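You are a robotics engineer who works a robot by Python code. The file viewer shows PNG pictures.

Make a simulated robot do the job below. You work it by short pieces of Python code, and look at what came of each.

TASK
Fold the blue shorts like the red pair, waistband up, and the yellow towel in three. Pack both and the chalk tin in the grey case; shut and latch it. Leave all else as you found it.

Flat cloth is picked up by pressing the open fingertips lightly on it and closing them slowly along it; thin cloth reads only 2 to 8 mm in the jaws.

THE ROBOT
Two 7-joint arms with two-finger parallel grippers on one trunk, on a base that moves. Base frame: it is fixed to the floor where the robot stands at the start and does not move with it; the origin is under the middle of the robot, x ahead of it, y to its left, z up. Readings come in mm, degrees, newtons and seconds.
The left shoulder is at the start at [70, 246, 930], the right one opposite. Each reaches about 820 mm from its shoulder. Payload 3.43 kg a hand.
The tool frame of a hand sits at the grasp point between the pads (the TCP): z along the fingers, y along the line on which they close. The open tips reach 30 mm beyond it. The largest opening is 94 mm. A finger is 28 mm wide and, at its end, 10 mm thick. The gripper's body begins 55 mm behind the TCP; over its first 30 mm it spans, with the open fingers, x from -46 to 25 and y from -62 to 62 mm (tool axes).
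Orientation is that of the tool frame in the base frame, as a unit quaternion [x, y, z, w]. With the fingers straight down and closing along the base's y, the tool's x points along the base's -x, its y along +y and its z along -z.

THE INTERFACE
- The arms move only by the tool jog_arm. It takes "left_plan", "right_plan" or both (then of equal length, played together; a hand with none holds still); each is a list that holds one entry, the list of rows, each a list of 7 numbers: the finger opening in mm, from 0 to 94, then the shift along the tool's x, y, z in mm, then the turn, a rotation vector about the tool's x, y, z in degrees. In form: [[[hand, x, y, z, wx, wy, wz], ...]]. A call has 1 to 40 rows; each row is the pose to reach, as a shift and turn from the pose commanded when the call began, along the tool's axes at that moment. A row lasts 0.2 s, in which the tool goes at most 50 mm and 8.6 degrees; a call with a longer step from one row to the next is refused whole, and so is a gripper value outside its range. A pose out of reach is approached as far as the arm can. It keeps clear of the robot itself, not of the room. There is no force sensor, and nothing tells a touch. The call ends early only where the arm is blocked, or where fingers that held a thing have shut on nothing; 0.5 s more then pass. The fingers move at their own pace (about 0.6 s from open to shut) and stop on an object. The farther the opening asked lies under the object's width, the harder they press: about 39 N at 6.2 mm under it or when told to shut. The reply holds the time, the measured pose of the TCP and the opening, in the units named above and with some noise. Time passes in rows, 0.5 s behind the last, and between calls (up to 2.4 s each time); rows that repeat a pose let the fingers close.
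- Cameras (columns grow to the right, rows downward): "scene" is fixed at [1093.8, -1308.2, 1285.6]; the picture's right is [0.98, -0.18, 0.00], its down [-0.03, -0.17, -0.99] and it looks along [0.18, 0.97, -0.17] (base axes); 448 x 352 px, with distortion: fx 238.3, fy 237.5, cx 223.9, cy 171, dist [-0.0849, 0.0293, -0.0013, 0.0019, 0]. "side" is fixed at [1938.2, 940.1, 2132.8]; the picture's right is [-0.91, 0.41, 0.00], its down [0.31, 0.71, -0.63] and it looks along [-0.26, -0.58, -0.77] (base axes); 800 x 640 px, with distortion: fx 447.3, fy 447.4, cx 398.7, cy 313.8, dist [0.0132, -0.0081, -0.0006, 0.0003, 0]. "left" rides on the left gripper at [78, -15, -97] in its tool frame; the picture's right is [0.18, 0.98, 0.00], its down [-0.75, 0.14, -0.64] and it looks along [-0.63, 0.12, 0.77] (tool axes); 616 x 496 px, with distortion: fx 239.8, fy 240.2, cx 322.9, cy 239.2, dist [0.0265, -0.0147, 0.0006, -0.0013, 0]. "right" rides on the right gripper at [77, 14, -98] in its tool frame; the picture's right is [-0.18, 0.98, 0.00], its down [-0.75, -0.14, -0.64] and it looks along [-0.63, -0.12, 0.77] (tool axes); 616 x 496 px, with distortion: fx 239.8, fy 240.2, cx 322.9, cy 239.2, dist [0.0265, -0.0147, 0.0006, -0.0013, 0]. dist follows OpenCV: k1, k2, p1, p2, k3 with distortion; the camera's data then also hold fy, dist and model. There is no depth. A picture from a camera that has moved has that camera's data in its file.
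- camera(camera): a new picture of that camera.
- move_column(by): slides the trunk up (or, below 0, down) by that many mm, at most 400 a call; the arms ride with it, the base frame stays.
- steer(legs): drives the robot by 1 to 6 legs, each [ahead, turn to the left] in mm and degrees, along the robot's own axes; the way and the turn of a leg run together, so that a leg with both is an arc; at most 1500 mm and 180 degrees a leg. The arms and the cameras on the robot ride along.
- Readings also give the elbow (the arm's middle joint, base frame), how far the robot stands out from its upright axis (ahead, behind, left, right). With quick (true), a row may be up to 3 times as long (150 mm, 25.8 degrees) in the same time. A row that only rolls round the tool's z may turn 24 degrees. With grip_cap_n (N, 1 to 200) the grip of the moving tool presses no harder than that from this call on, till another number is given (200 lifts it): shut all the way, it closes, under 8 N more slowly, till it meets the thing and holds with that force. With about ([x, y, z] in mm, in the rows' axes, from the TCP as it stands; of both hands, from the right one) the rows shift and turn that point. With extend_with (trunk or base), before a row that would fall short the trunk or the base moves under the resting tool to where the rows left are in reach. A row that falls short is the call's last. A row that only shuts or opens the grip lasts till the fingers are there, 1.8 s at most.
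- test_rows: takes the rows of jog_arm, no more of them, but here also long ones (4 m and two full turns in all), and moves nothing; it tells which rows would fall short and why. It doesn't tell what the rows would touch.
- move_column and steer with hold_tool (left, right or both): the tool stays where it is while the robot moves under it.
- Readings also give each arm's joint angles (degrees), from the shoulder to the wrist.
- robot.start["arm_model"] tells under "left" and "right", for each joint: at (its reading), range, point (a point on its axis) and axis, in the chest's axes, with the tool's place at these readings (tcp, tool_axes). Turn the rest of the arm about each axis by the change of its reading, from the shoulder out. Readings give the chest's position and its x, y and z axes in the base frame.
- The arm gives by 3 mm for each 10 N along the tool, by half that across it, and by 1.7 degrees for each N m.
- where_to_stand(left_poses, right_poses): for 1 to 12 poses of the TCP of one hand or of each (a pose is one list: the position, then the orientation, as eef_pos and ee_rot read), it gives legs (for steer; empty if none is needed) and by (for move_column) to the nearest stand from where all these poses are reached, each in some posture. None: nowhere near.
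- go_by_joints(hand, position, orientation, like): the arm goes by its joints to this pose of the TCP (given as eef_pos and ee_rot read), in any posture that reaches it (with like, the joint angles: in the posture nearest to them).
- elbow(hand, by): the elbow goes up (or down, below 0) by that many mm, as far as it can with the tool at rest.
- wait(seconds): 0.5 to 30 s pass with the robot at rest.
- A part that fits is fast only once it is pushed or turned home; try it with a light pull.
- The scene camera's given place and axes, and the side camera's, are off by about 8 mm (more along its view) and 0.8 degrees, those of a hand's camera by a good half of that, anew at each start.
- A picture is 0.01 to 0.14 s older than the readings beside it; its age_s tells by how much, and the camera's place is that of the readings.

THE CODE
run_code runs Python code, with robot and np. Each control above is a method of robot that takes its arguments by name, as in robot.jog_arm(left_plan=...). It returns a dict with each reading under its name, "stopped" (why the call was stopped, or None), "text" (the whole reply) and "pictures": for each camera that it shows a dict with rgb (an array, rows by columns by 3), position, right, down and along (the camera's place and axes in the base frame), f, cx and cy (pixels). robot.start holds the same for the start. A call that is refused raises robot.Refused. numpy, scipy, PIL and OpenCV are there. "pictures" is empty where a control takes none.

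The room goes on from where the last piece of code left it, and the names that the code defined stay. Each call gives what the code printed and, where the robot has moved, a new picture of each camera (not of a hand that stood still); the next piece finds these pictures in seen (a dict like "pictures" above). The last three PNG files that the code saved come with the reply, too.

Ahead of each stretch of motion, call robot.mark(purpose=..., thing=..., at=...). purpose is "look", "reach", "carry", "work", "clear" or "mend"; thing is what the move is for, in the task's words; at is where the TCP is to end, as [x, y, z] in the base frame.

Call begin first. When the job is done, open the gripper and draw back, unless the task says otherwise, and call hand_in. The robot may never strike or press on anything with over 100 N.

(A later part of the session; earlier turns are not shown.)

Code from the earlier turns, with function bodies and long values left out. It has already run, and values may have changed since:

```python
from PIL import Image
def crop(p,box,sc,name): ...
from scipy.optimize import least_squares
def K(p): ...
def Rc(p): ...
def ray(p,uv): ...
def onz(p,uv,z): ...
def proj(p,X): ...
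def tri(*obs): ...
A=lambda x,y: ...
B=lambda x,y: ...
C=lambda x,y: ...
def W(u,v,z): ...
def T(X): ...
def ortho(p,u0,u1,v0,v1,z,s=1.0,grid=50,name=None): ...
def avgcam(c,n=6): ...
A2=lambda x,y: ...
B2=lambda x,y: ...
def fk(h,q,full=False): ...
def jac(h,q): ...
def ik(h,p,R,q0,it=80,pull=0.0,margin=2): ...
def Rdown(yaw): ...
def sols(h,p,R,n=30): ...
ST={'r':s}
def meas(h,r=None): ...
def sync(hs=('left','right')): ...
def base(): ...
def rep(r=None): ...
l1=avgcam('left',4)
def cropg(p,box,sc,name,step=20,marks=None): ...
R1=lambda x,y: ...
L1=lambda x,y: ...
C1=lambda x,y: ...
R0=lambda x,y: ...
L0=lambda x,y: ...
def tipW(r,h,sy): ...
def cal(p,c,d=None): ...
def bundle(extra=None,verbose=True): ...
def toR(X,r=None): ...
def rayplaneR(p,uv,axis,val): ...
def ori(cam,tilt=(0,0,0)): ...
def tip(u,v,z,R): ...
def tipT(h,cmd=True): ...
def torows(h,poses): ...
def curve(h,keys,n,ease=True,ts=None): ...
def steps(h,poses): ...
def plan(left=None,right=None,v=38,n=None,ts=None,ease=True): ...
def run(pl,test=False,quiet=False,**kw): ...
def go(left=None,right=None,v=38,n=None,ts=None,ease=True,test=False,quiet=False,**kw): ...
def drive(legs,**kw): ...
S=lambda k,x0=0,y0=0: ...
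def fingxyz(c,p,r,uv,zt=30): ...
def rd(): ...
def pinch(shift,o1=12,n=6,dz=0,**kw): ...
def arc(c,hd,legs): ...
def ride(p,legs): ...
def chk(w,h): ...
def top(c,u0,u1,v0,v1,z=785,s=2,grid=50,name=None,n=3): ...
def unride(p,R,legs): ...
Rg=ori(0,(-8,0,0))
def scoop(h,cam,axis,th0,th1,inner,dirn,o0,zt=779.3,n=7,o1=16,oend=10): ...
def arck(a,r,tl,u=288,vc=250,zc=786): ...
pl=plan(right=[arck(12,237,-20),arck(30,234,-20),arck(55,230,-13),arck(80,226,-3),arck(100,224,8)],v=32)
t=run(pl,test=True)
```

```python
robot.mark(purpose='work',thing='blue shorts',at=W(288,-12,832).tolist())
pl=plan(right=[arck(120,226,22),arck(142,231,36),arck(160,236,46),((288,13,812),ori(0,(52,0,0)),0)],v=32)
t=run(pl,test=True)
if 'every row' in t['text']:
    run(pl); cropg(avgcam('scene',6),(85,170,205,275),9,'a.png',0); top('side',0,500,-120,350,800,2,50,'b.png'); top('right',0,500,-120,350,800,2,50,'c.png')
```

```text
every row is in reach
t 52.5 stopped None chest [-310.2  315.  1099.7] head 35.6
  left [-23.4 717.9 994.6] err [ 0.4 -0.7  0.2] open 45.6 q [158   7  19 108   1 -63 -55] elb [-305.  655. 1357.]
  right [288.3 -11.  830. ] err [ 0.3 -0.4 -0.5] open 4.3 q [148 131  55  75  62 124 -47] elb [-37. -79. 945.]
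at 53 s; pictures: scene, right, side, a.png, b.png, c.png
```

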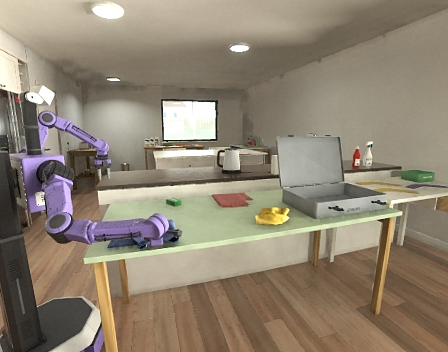

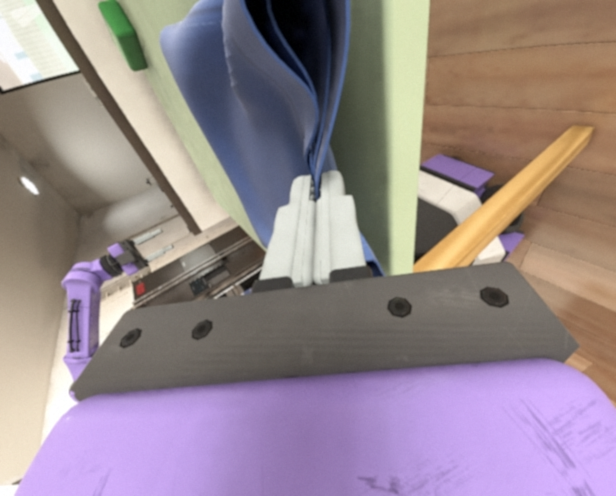

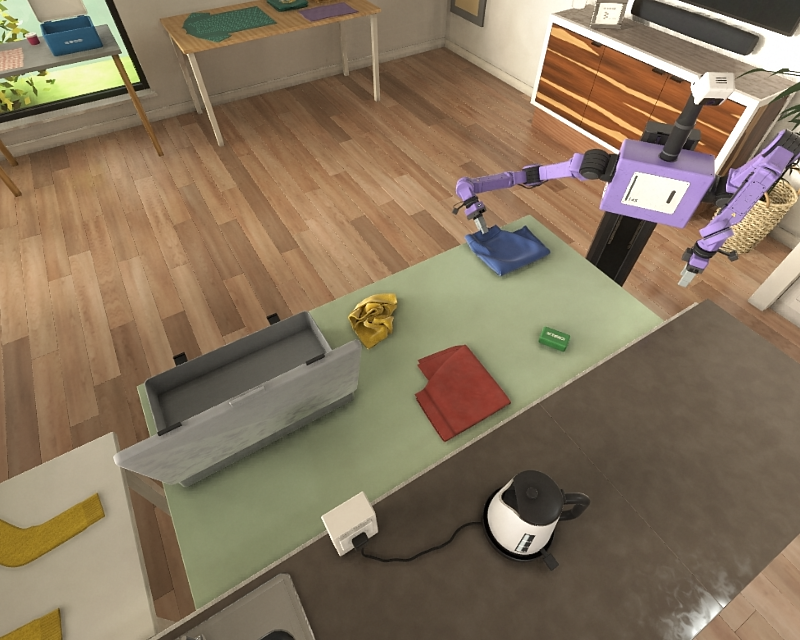

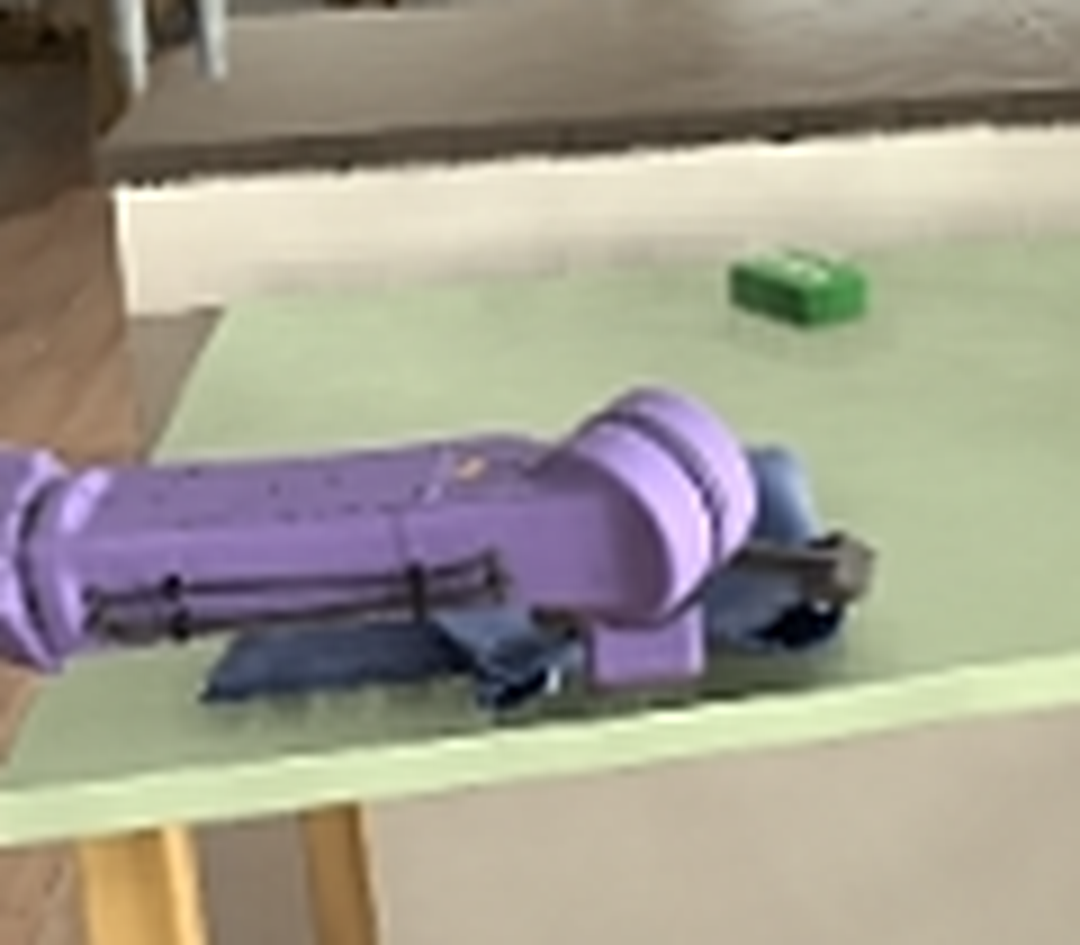

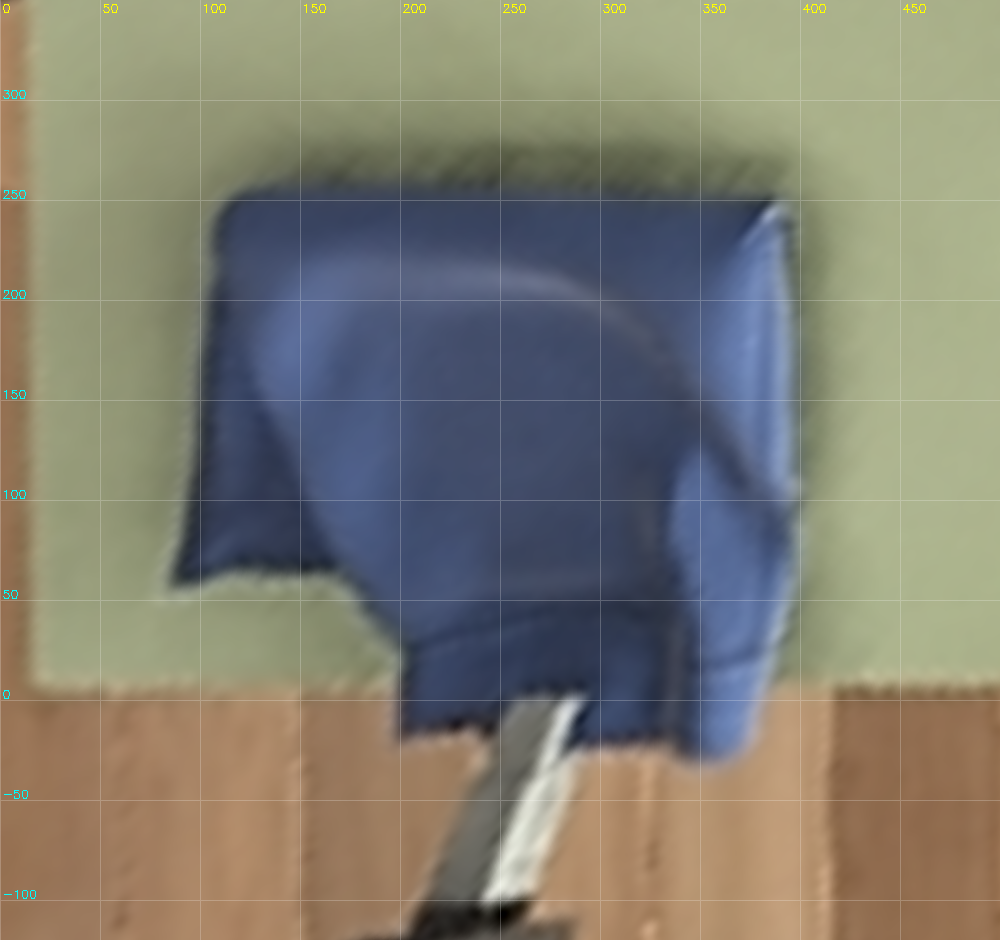

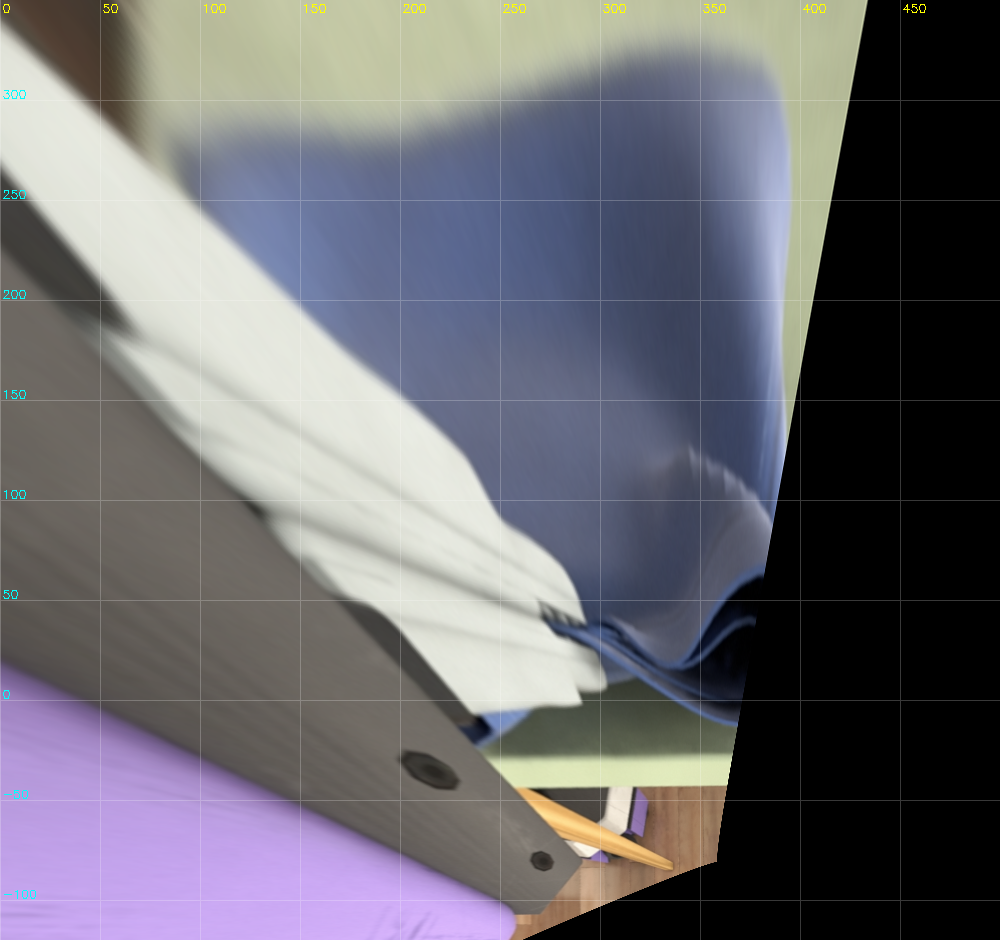

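```python
Re=ori(0,(52,0,0))
robot.mark(purpose='work',thing='blue shorts',at=W(288,-19,821).tolist())
go(right=[((289,5,803),Re,0)],n=3,quiet=True)
robot.mark(purpose='clear',thing='blue shorts',at=W(270,-90,930).tolist())
pl=plan(right=[((289,4,805),Re,22),((289,-32,822),Re,28),((282,-70,865),ori(0,(38,0,0)),36),((262,-80,920),ori(0,(15,0,0)),46)],n=12,ts=[2.5,5,8,12],ease=False)
print(steps('right',pl['right']))
run(pl)
cropg(avgcam('scene',6),(85,170,205,275),9,'a.png',0); top('side',0,500,-120,350,795,2,50,'b.png');
```

```text
(np.float64(21.559031161198273), np.float64(5.750000000000009))
t 58.5 stopped None chest [-310.   314.9 1099.7] head 35.6
  left [-23.2 717.7 994.6] err [ 0.6 -0.9  0.2] open 45.6 q [158   7  19 108   1 -63 -55] elb [-305.  655. 1357.]
  right [262.9 -88.2 948.6] err [ 0.9 -0.5 -0.4] open 46.8 q [116 124  85  93  41 135 -43] elb [ -59. -124. 1037.]
at 58 s; pictures: scene, right, side, a.png, b.png
```

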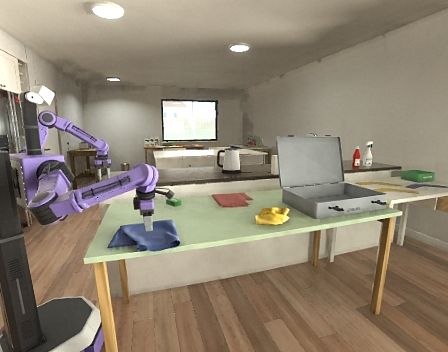

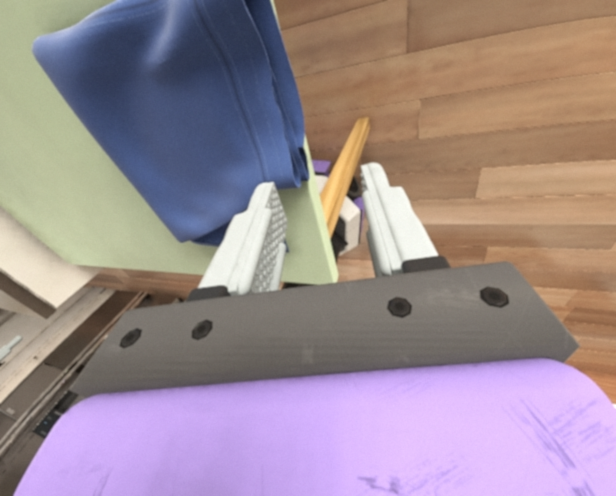

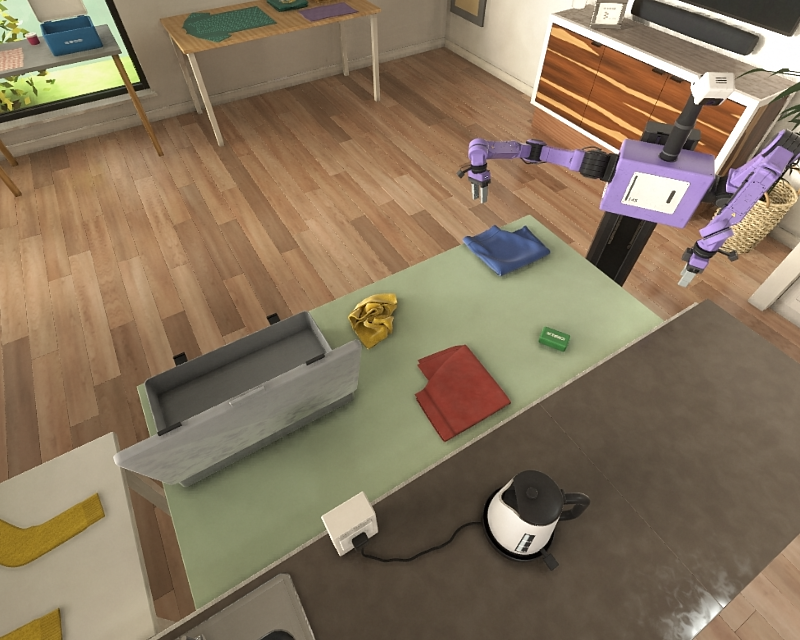

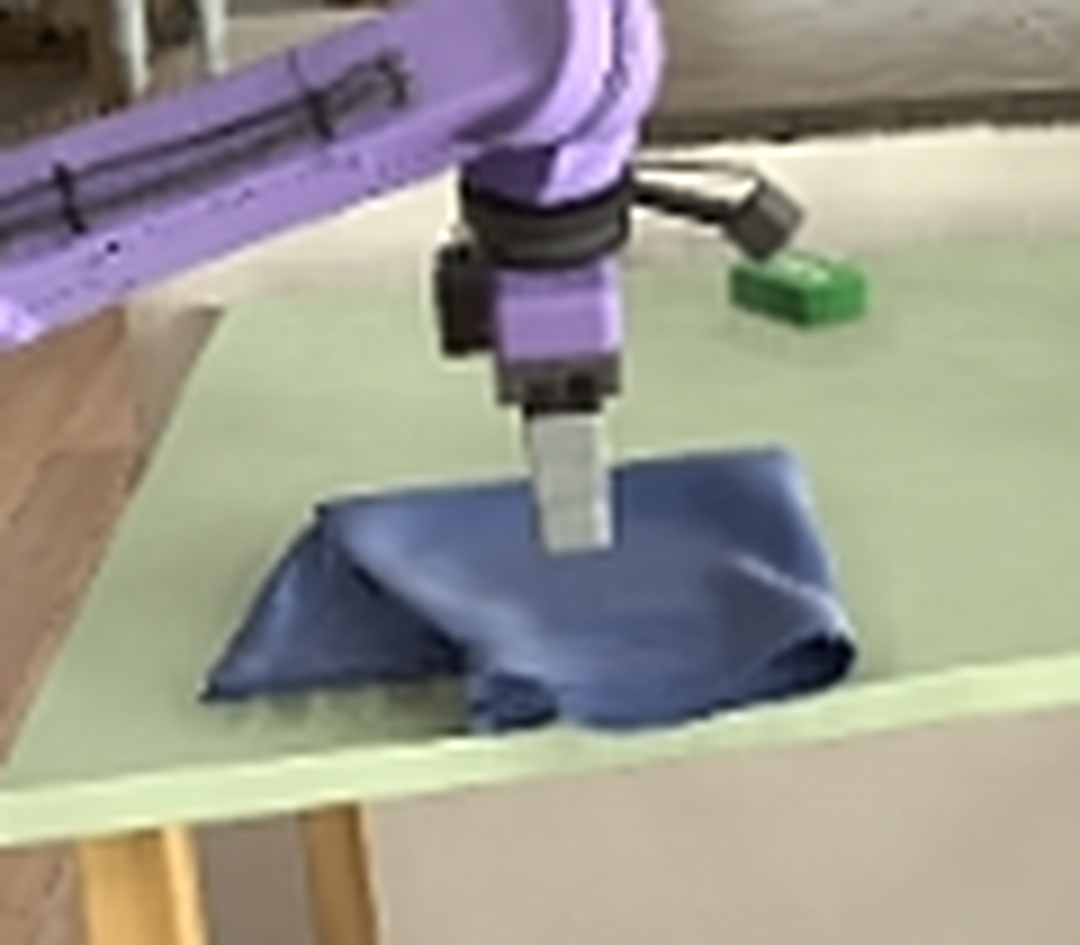

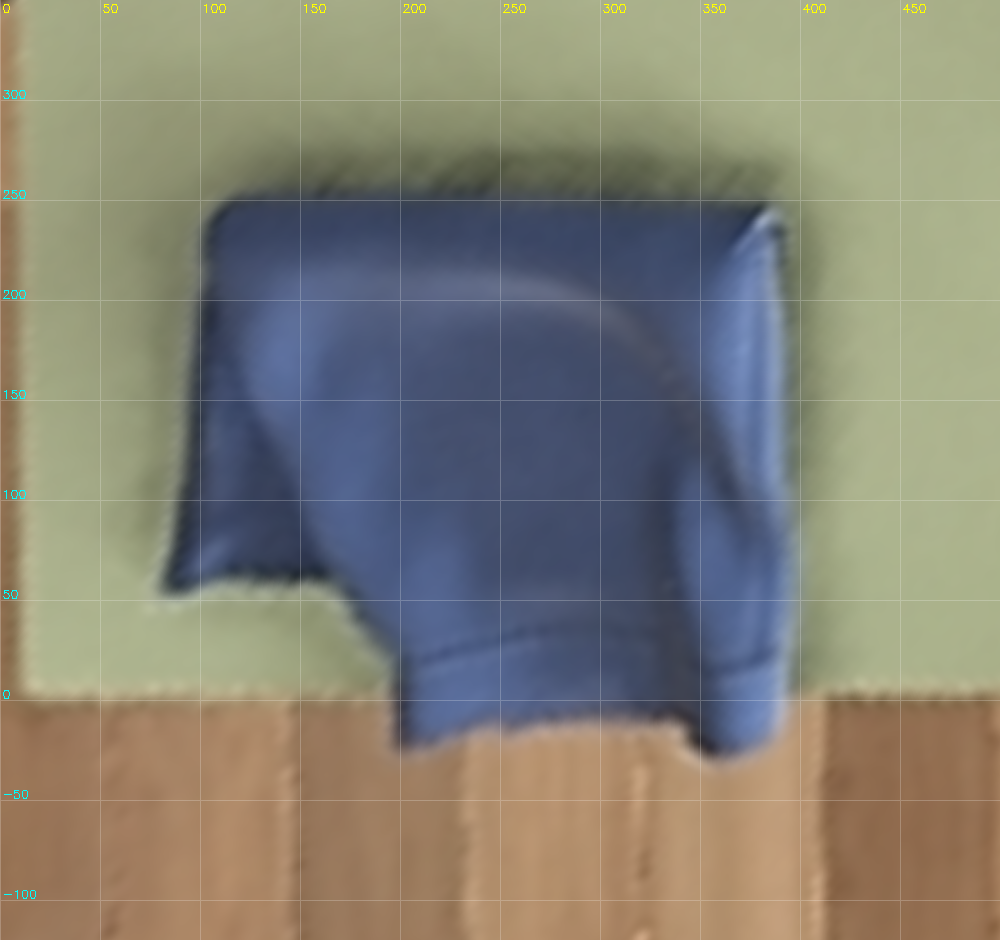

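```python
sdT=avgcam('side',10); scT=avgcam('scene',10)
cropg(sdT,(335,280,412,360),13,'a.png',0)
a=cropg(l1,(0,270,130,350),8,'b.png',0); 
cropg(scT,(245,198,300,232),20,'c.png',0);
```

```text
at 58 s; pictures: a.png, b.png, c.png
```

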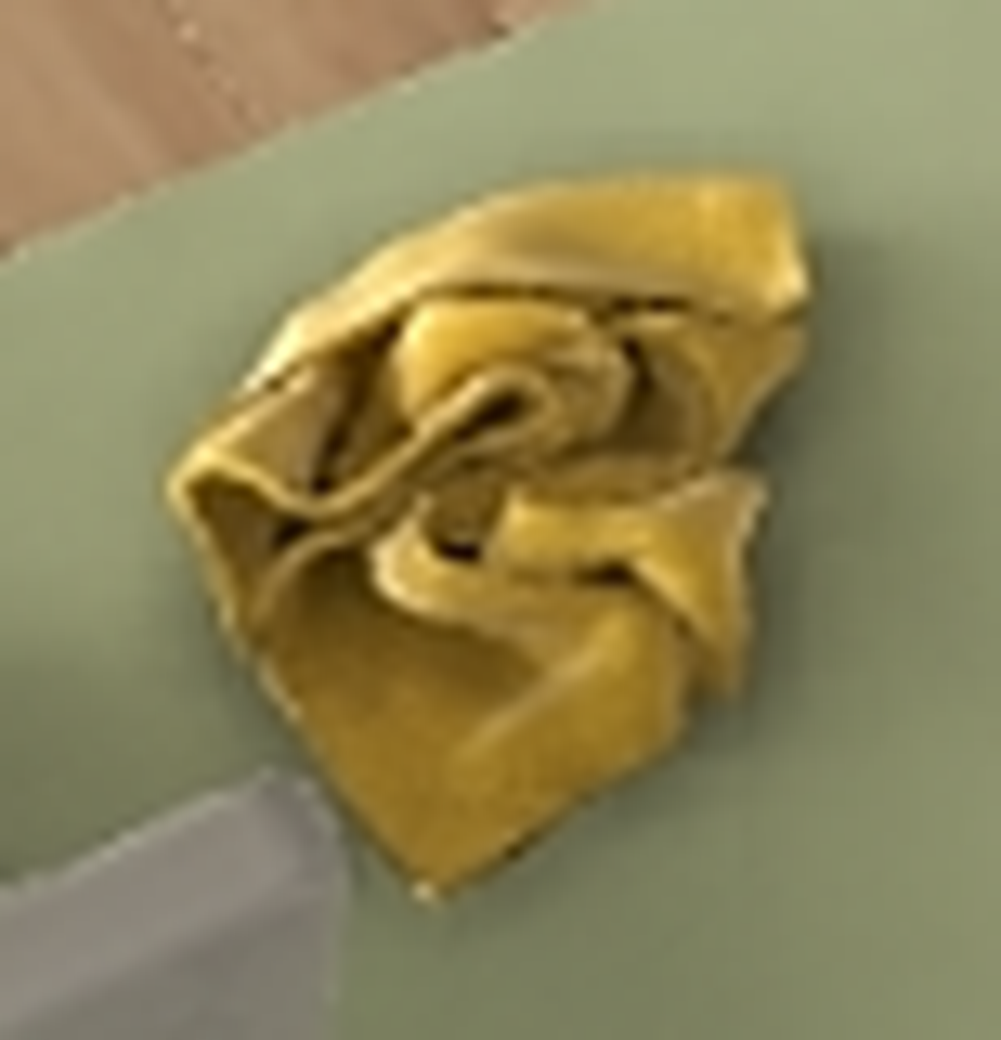

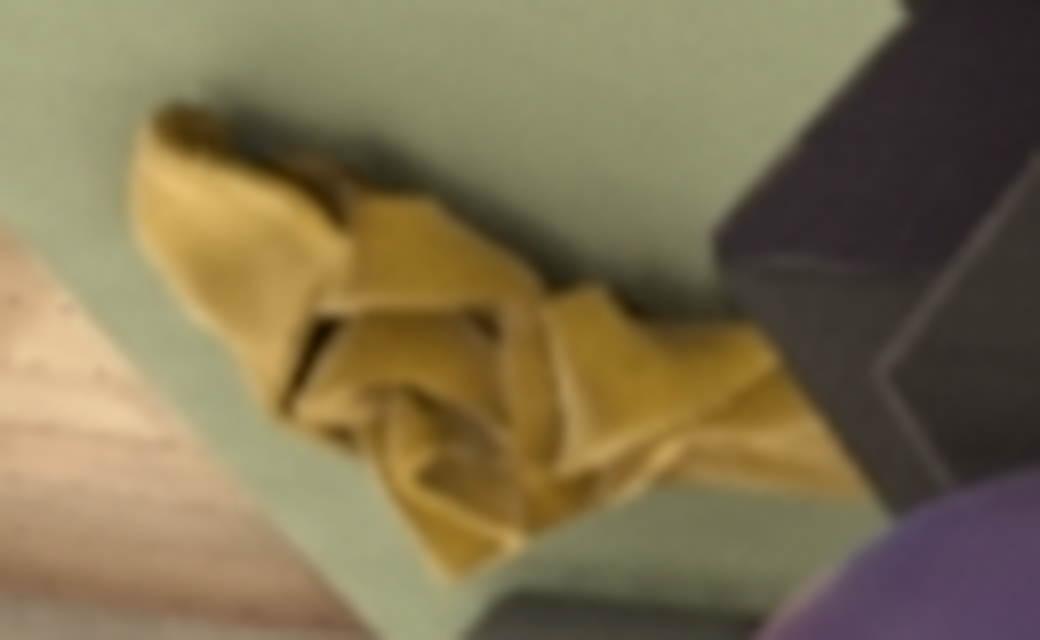

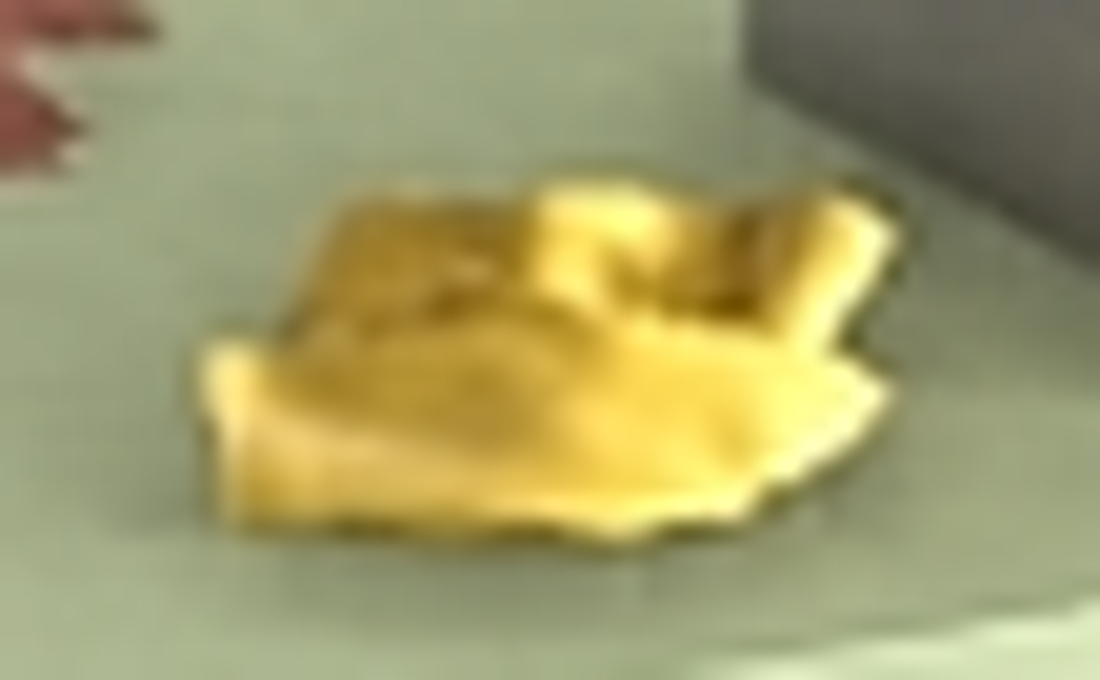

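```python
def rel(x,y,z):
    c,hd=base(); a=np.radians(hd); return np.array([c[0]+x*np.cos(a)-y*np.sin(a),c[1]+x*np.sin(a)+y*np.cos(a),z])
c,hd=base()
def mk(x): return [[0,-95-hd],[x[0],0],[700,95],[x[1],0],[400,90]]
f=least_squares(lambda x:arc(c,hd,mk(x))[0]-[800,-235],[350,400]); L=mk(f.x); print(np.round(L,1))
for i in range(1,6): print(arc(c,hd,L[:i]))
# clearance of the base centre from the front left leg along the way
print(min(np.linalg.norm(arc(c,hd,L[:i]+[[L[i][0]*g,L[i][1]*g]])[0]-[42,46]) for i in range(5) for g in np.linspace(0,1,20)))
robot.mark(purpose='reach',thing='yellow towel',at=W(990,240,990).tolist())
pl=plan(left=[(rel(400,130,965),ori(hd+160),60)],right=[(rel(470,-190,960),ori(hd-10),60)],v=45)
t=run(pl,test=True)
if 'every row' in t['text']:
    run(pl); drive([[float(a),float(b)] for a,b in L])
```

```text
[[   0.  -130.6]
 [ 346.9    0. ]
 [ 700.    95. ]
 [ 465.     0. ]
 [ 400.    90. ]]
(array([-310. ,  314.9]), np.float64(-95.0))
(array([-340.2,  -30.7]), np.float64(-95.0))
(array([  80.3, -489.6]), np.float64(1.2722218725854067e-14))
(array([ 545.4, -489.6]), np.float64(1.2722218725854067e-14))
(array([ 800., -235.]), np.float64(90.00000000000001))
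374.0874751848252
every row is in reach
t 62.0 stopped None chest [-310.3  315.  1099.5] head 35.6
  left [-60.5 652.8 994.7] err [-0.  -0.7 -0.3] open 58.9 q [170   1  21 121  10 -58  20] elb [-328.  596. 1380.]
  right [182.9 433.8 990.3] err [ 0.1 -0.3  0.3] open 58.9 q [128  47  59 109  84  98  34] elb [ 150.  101. 1219.]
t 80.5 stopped None chest [ 754.4 -254.  1099.5] head 88.7
  left [634.1 148.9 995.4] err [0. 0. 0.] open 58.9 q [170   1  21 121  10 -58  20] elb [ 519. -100. 1380.]
  right [955.8 211.9 989.9] err [0. 0. 0.] open 58.9 q [128  47  59 109  84  97  34] elb [1202.  -14. 1219.]
at 81 s; pictures: scene, right, left, side
```

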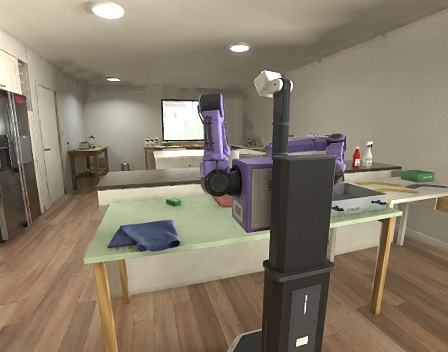

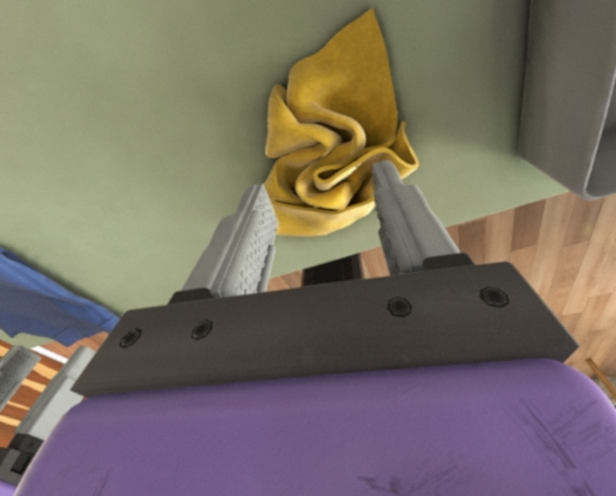

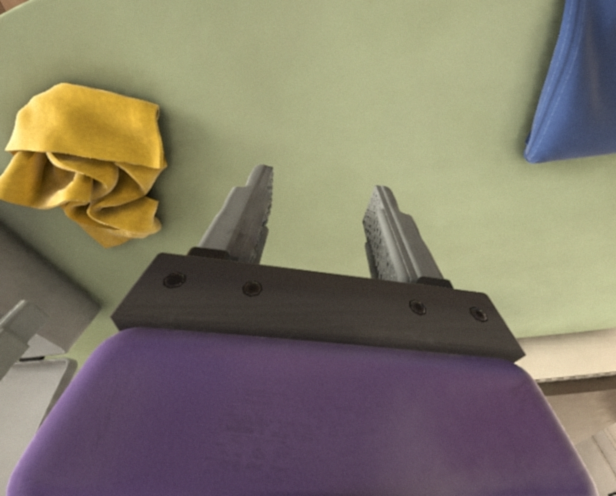

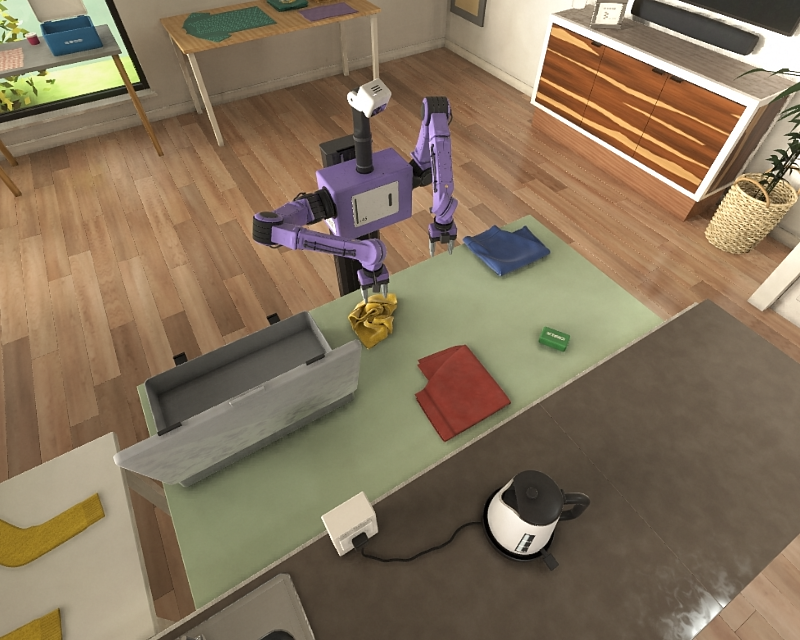

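```python
r4=avgcam('right',6); l4=avgcam('left',6)
cropg(r4,(245,0,435,245),5,'a.png',0); cropg(l4,(0,70,180,255),6,'b.png',0)
a=ortho(cal(r4,'right'),760,1080,20,340,810,2.4,50); b=ortho(cal(l4,'left'),760,1080,20,340,810,2.4,50)
Image.fromarray(np.hstack([a,b])).save('c.png')
```

```text
at 81 s; pictures: a.png, b.png, c.png
```

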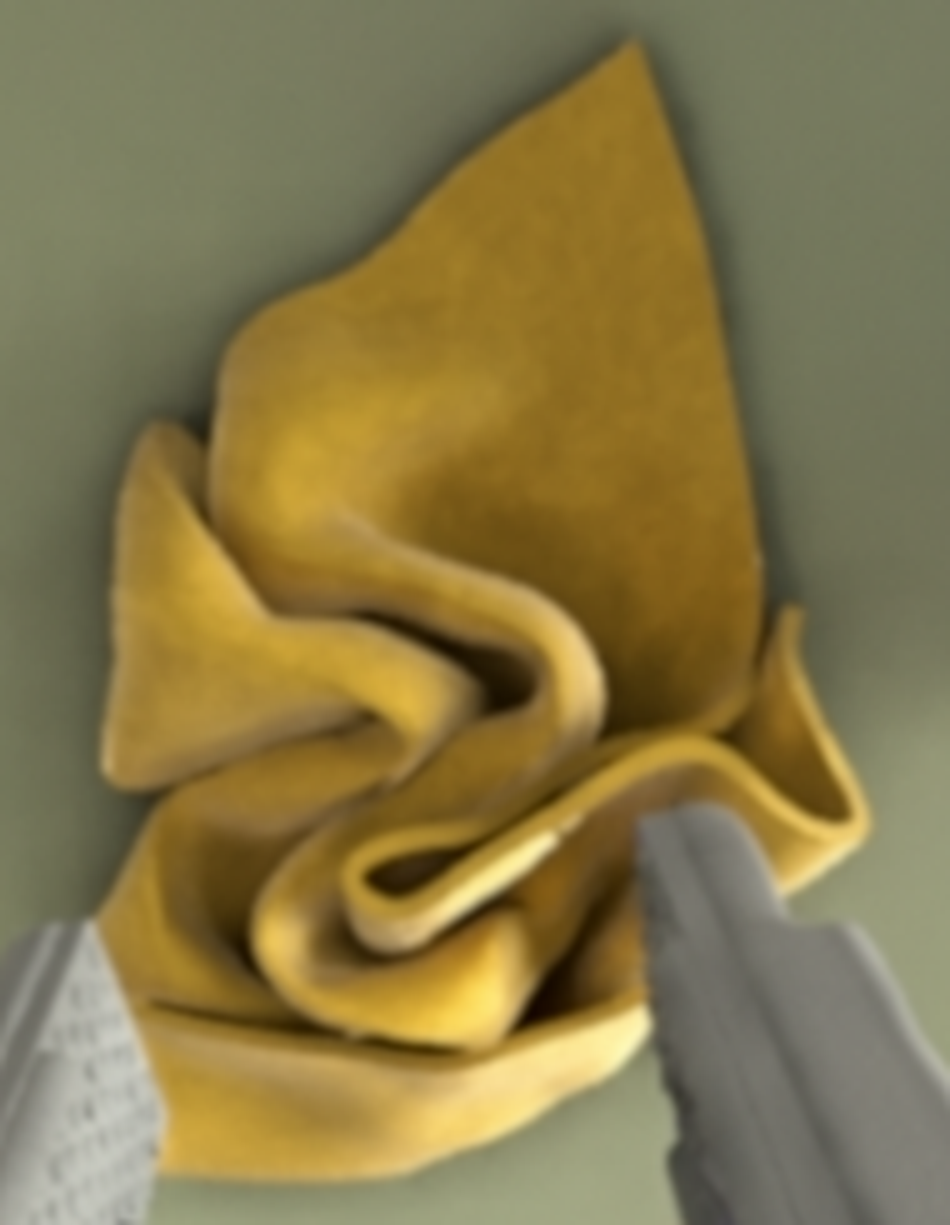

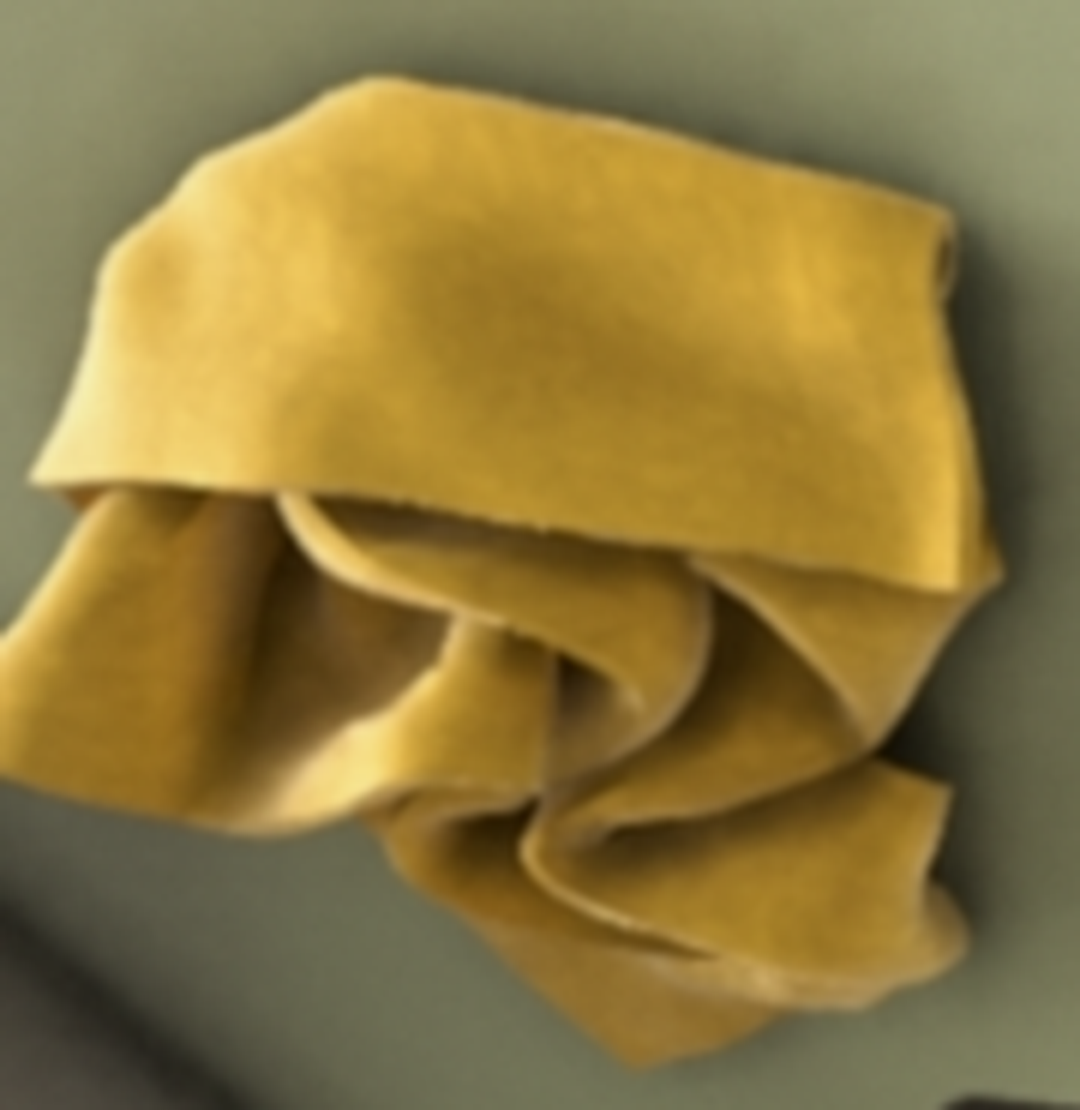

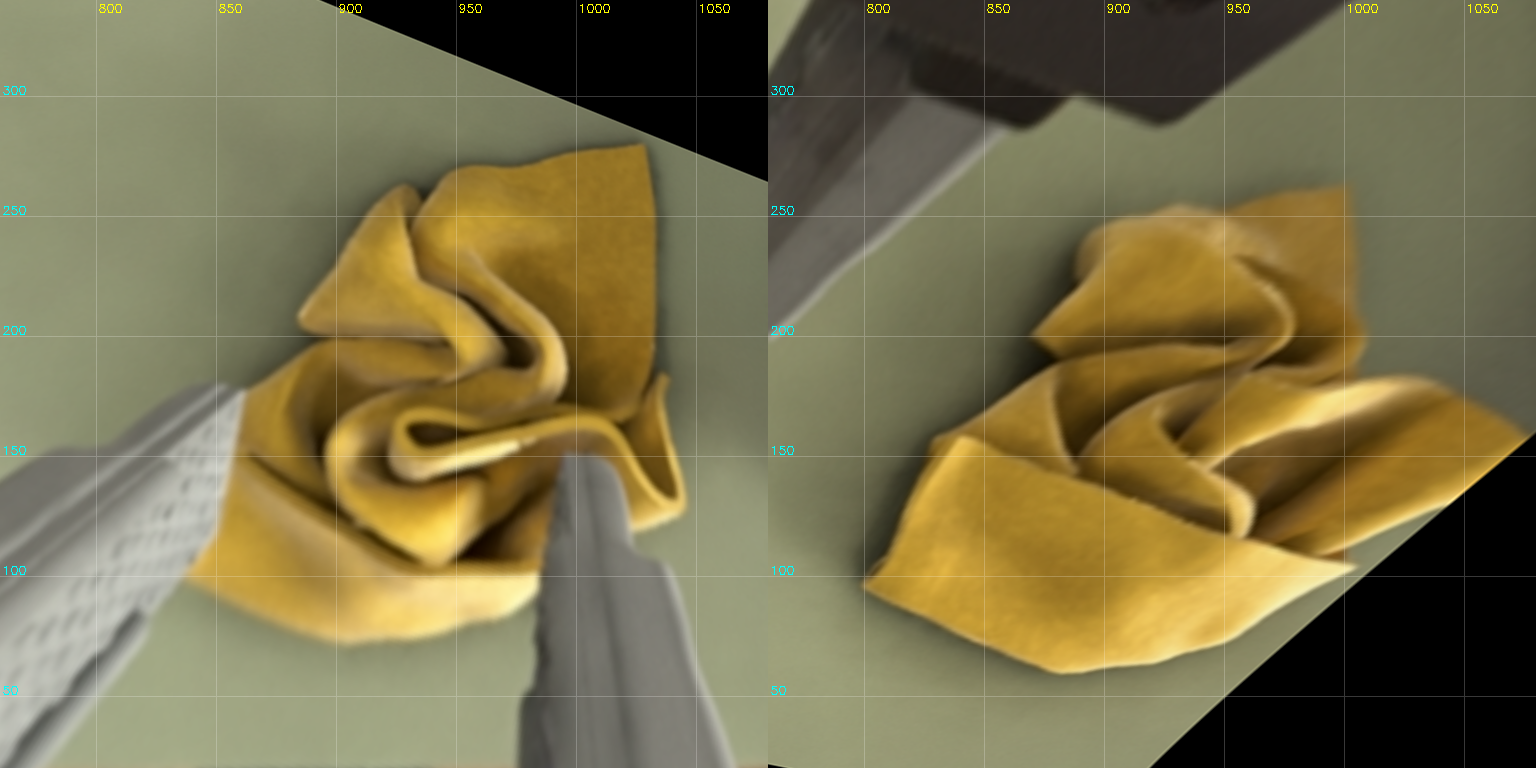

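```python
r4c=cal(r4,'right'); l4c=cal(l4,'left'); sdc=cal(sdT,'side'); scc=cal(scT,'scene')
fr=S(5,245,0); fl=S(6,0,70); fs=S(13,335,280); fc=S(20,245,198)
def tt(name,*o):
    X,e=tri(*o); print(name,T(X),e); return T(X)
tt('C1',(r4c,fr(636,38)),(l4c,fl(640,1070)),(sdc,fs(425,895)))
tt('C2',(r4c,fr(795,605)),(sdc,fs(235,630)))
tt('rim top right',(r4c,fr(862,830)),(sdc,fs(180,485)),(scc,fc(885,230)))
tt('rim loop',(r4c,fr(350,880)),(sdc,fs(545,410)))
tt('rim mid',(r4c,fr(690,745)),(sdc,fs(320,510)),(l4c,fl(250,830)))
tt('C3',(l4c,fl(958,590)),(sdc,fs(790,310)),(scc,fc(215,350)))
tt('flap right',(l4c,fl(30,480)),(scc,fc(890,395)),(sdc,fs(250,385)))
tt('flap left bend',(l4c,fl(950,212)),(scc,fc(235,520)),(sdc,fs(780,180)))
tt('left pt',(r4c,fr(108,780)),(l4c,fl(950,790)),(sdc,fs(765,485)))
for z in(790,810,830,850): print(z,T(onz(r4c,fr(795,605),z)),(proj(sdc,onz(r4c,fr(795,605),z))[0]+.5-[335,280])*13)
```

```text
C1 [1033.   279.1  785.4] [1.4, 0.6, 1.9]
C2 [1040.3  179.6  802.3] [2.2, 2.2]
rim top right [1038.9  142.5  832.7] [1.1, 1.2, 0.4]
rim loop [930.3 168.2 823.6] [1.5, 1.5]
rim mid [1007.8  172.5  829.2] [1.0, 1.4, 2.1]
C3 [840.1 161.2 810.5] [2.7, 4.1, 5.1]
flap right [1004.7   99.6  806.6] [4.9, 9.6, 8.4]
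flap left bend [811.6  98.3 790.1] [0.8, 1.0, 1.2]
left pt [880.  205.6 798. ] [2.2, 0.8, 1.8]
790 [1041.2  177.2  790. ] [238.8 654.9]
810 [1037.4  184.3  810. ] [255.9 624.2]
830 [1033.6  191.3  830. ] [273.3 592.9]
850 [1029.8  198.3  850. ] [291.1 560.9]
at 81 s; pictures: none, as the robot has not moved
```

```python
Rg=ori(0,(-5,0,0))
robot.mark(purpose='reach',thing='yellow towel',at=W(1015,263,812).tolist())
pl=plan(right=[((1005,255,880),ori(22,(-3,0,0)),46),((1015,262,825),Rg,44)],v=40)
t=run(pl,test=True)
if 'every row' in t['text']:
    run(pl); top('right',900,1120,150,340,785,4,20,'a.png')
```

```text
every row is in reach
t 83.7 stopped None chest [ 754.5 -254.2 1099.6] head 88.8
  left [634.1 148.6 995.5] err [-0.  -0.3  0.1] open 58.9 q [170   1  21 121  10 -58  20] elb [ 519. -100. 1380.]
  right [1015.1  264.   855. ] err [ 0.1 -0.6  0.1] open 45.6 q [109  45  56  93  81  87 103] elb [1195.   21. 1156.]
at 84 s; pictures: scene, right, side, a.png
```

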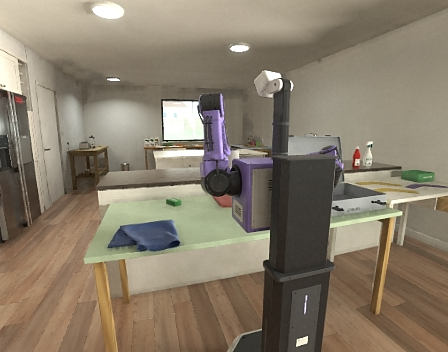

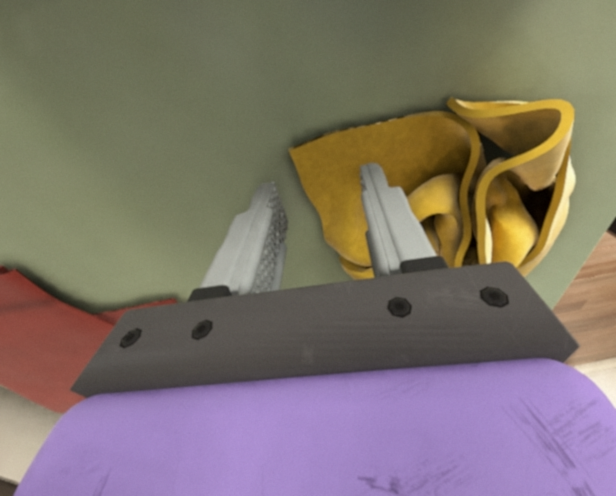

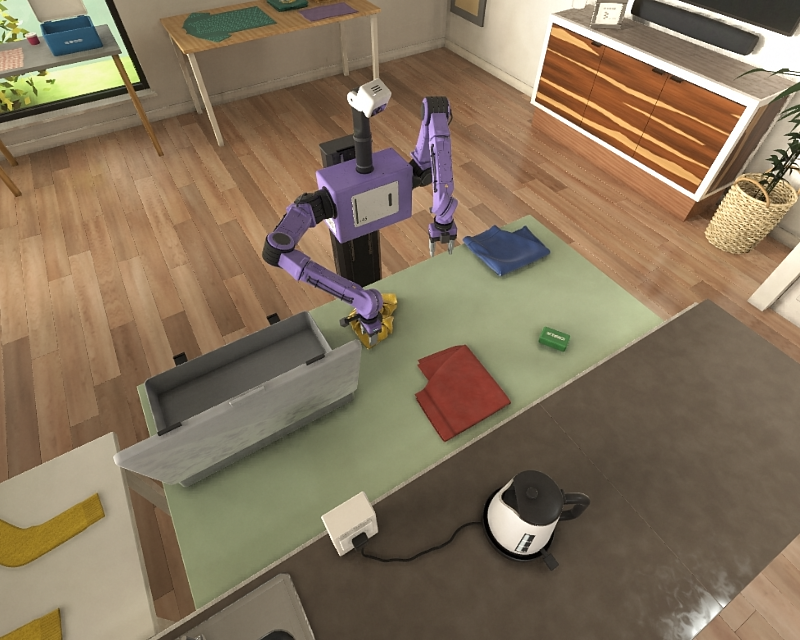

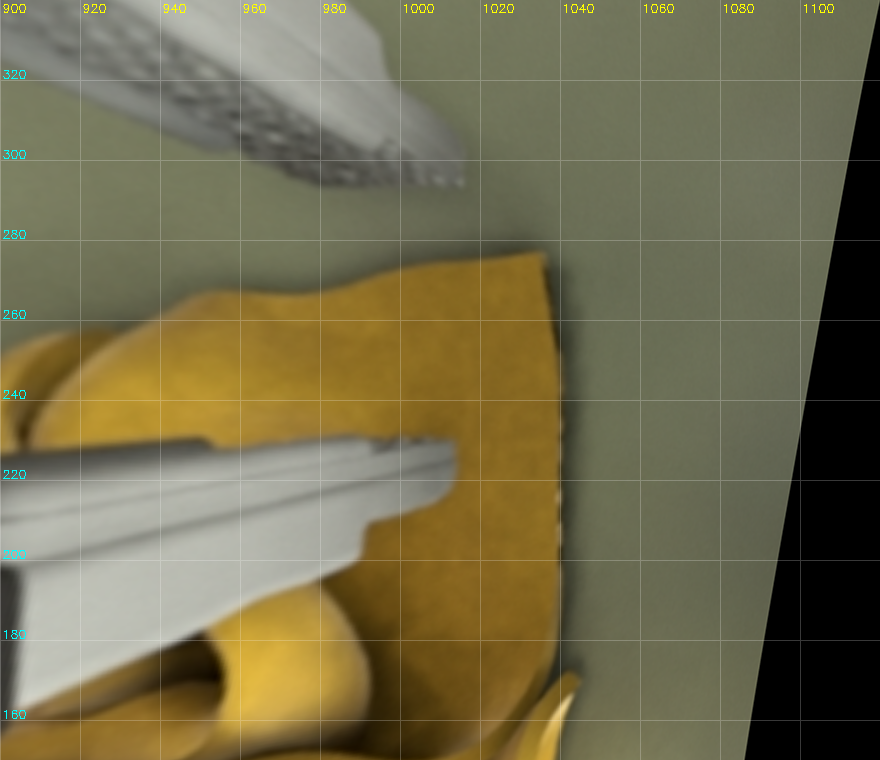

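```python
robot.mark(purpose='reach',thing='yellow towel',at=W(1020,261,811).tolist())
go(right=[((1020,259,795),Rg,44),((1020,259,781.3),Rg,44)],n=5,ts=[1,1.9])
e=tipT('right',False)[2]-781.3
if 0.6<e<5:
    robot.mark(purpose='work',thing='yellow towel',at=W(1020,247,811).tolist())
    run({'right':scoop('right',0,(-1,0,0),5,15,(1020,237),(0,1),44,zt=779.6,n=6,o1=14,oend=6)})
```

```text
t 85.0 stopped None chest [ 754.5 -254.3 1099.6] head 88.8
  left [634.1 148.6 995.6] err [-0.  -0.3  0.2] open 58.9 q [170   1  21 121  10 -58  20] elb [ 519. -100. 1380.]
  right [1020.2  261.2  812.7] err [ 0.2 -0.4  1.5] open 45.6 q [104  45  55  92  80  82 105] elb [1195.   25. 1137.]
t 87.1 stopped None chest [ 754.1 -254.2 1099.6] head 88.8
  left [633.6 148.5 995.4] err [-0.4 -0.3  0. ] open 58.9 q [170   1  21 121  10 -58  20] elb [ 519. -100. 1380.]
  right [1019.6  249.3  812.2] err [-0.4  1.6  2.8] open 4.7 q [103  41  54  86  85  91  97] elb [1180.   38. 1135.]
at 87 s; pictures: scene, right, side
```

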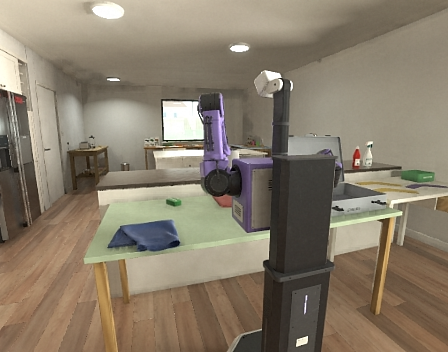

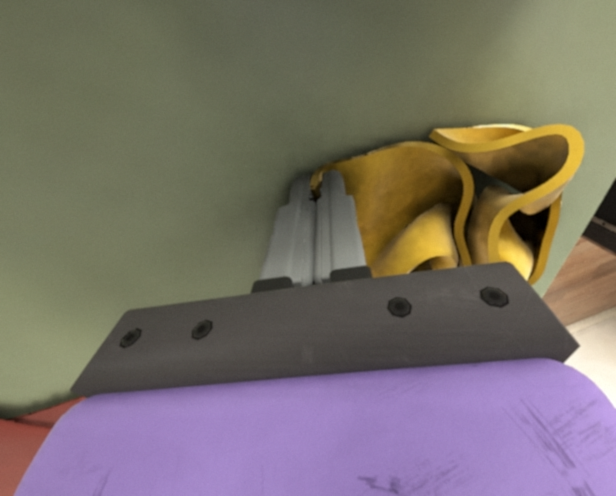

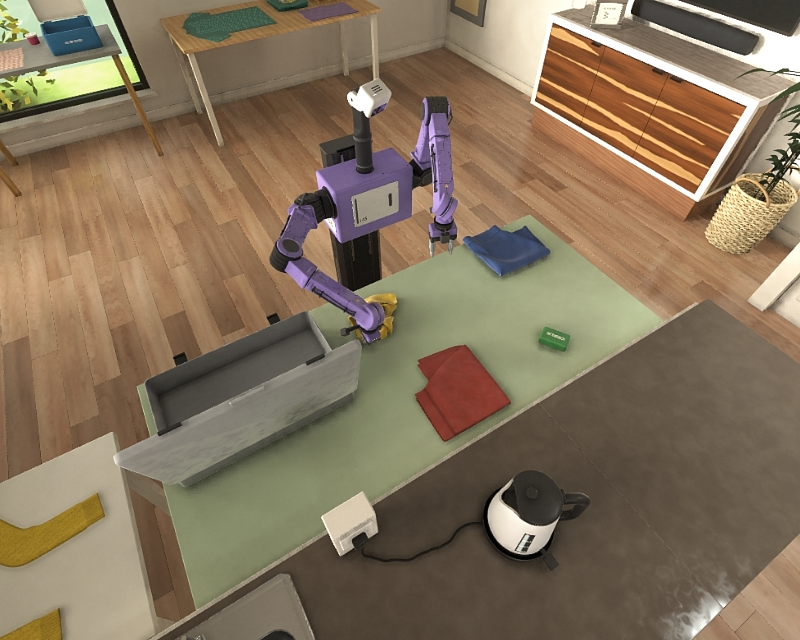

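```python
robot.mark(purpose='work',thing='yellow towel',at=W(935,200,1370).tolist())
pl=plan(right=[((1012,240,850),ori(0,(-8,0,0)),0),((965,210,1020),ori(0,(5,0,0)),0),((940,200,1180),ori(0,(15,0,0)),0)],v=40)
t=run(pl,test=True)
if 'every row' in t['text']:
    run(pl,quiet=True); r=robot.move_column(by=155); ST['r']=r; sync(); rep(r)
    cropg(avgcam('side',4),(300,130,480,370),5,'a.png',0)
```

```text
every row is in reach
t 93.4 stopped None chest [ 754.6 -253.9 1254.6] head 88.8
  left [ 634.4  149.2 1149.6] err [0. 0. 0.] open 58.9 q [169   1  21 121  10 -58  20] elb [ 519.  -99. 1534.]
  right [ 940.5  192.4 1363.5] err [0. 0. 0.] open 4.3 q [148  43  69 100  83 117 102] elb [1183.  -63. 1444.]
at 96 s; pictures: scene, right, left, side, a.png
```

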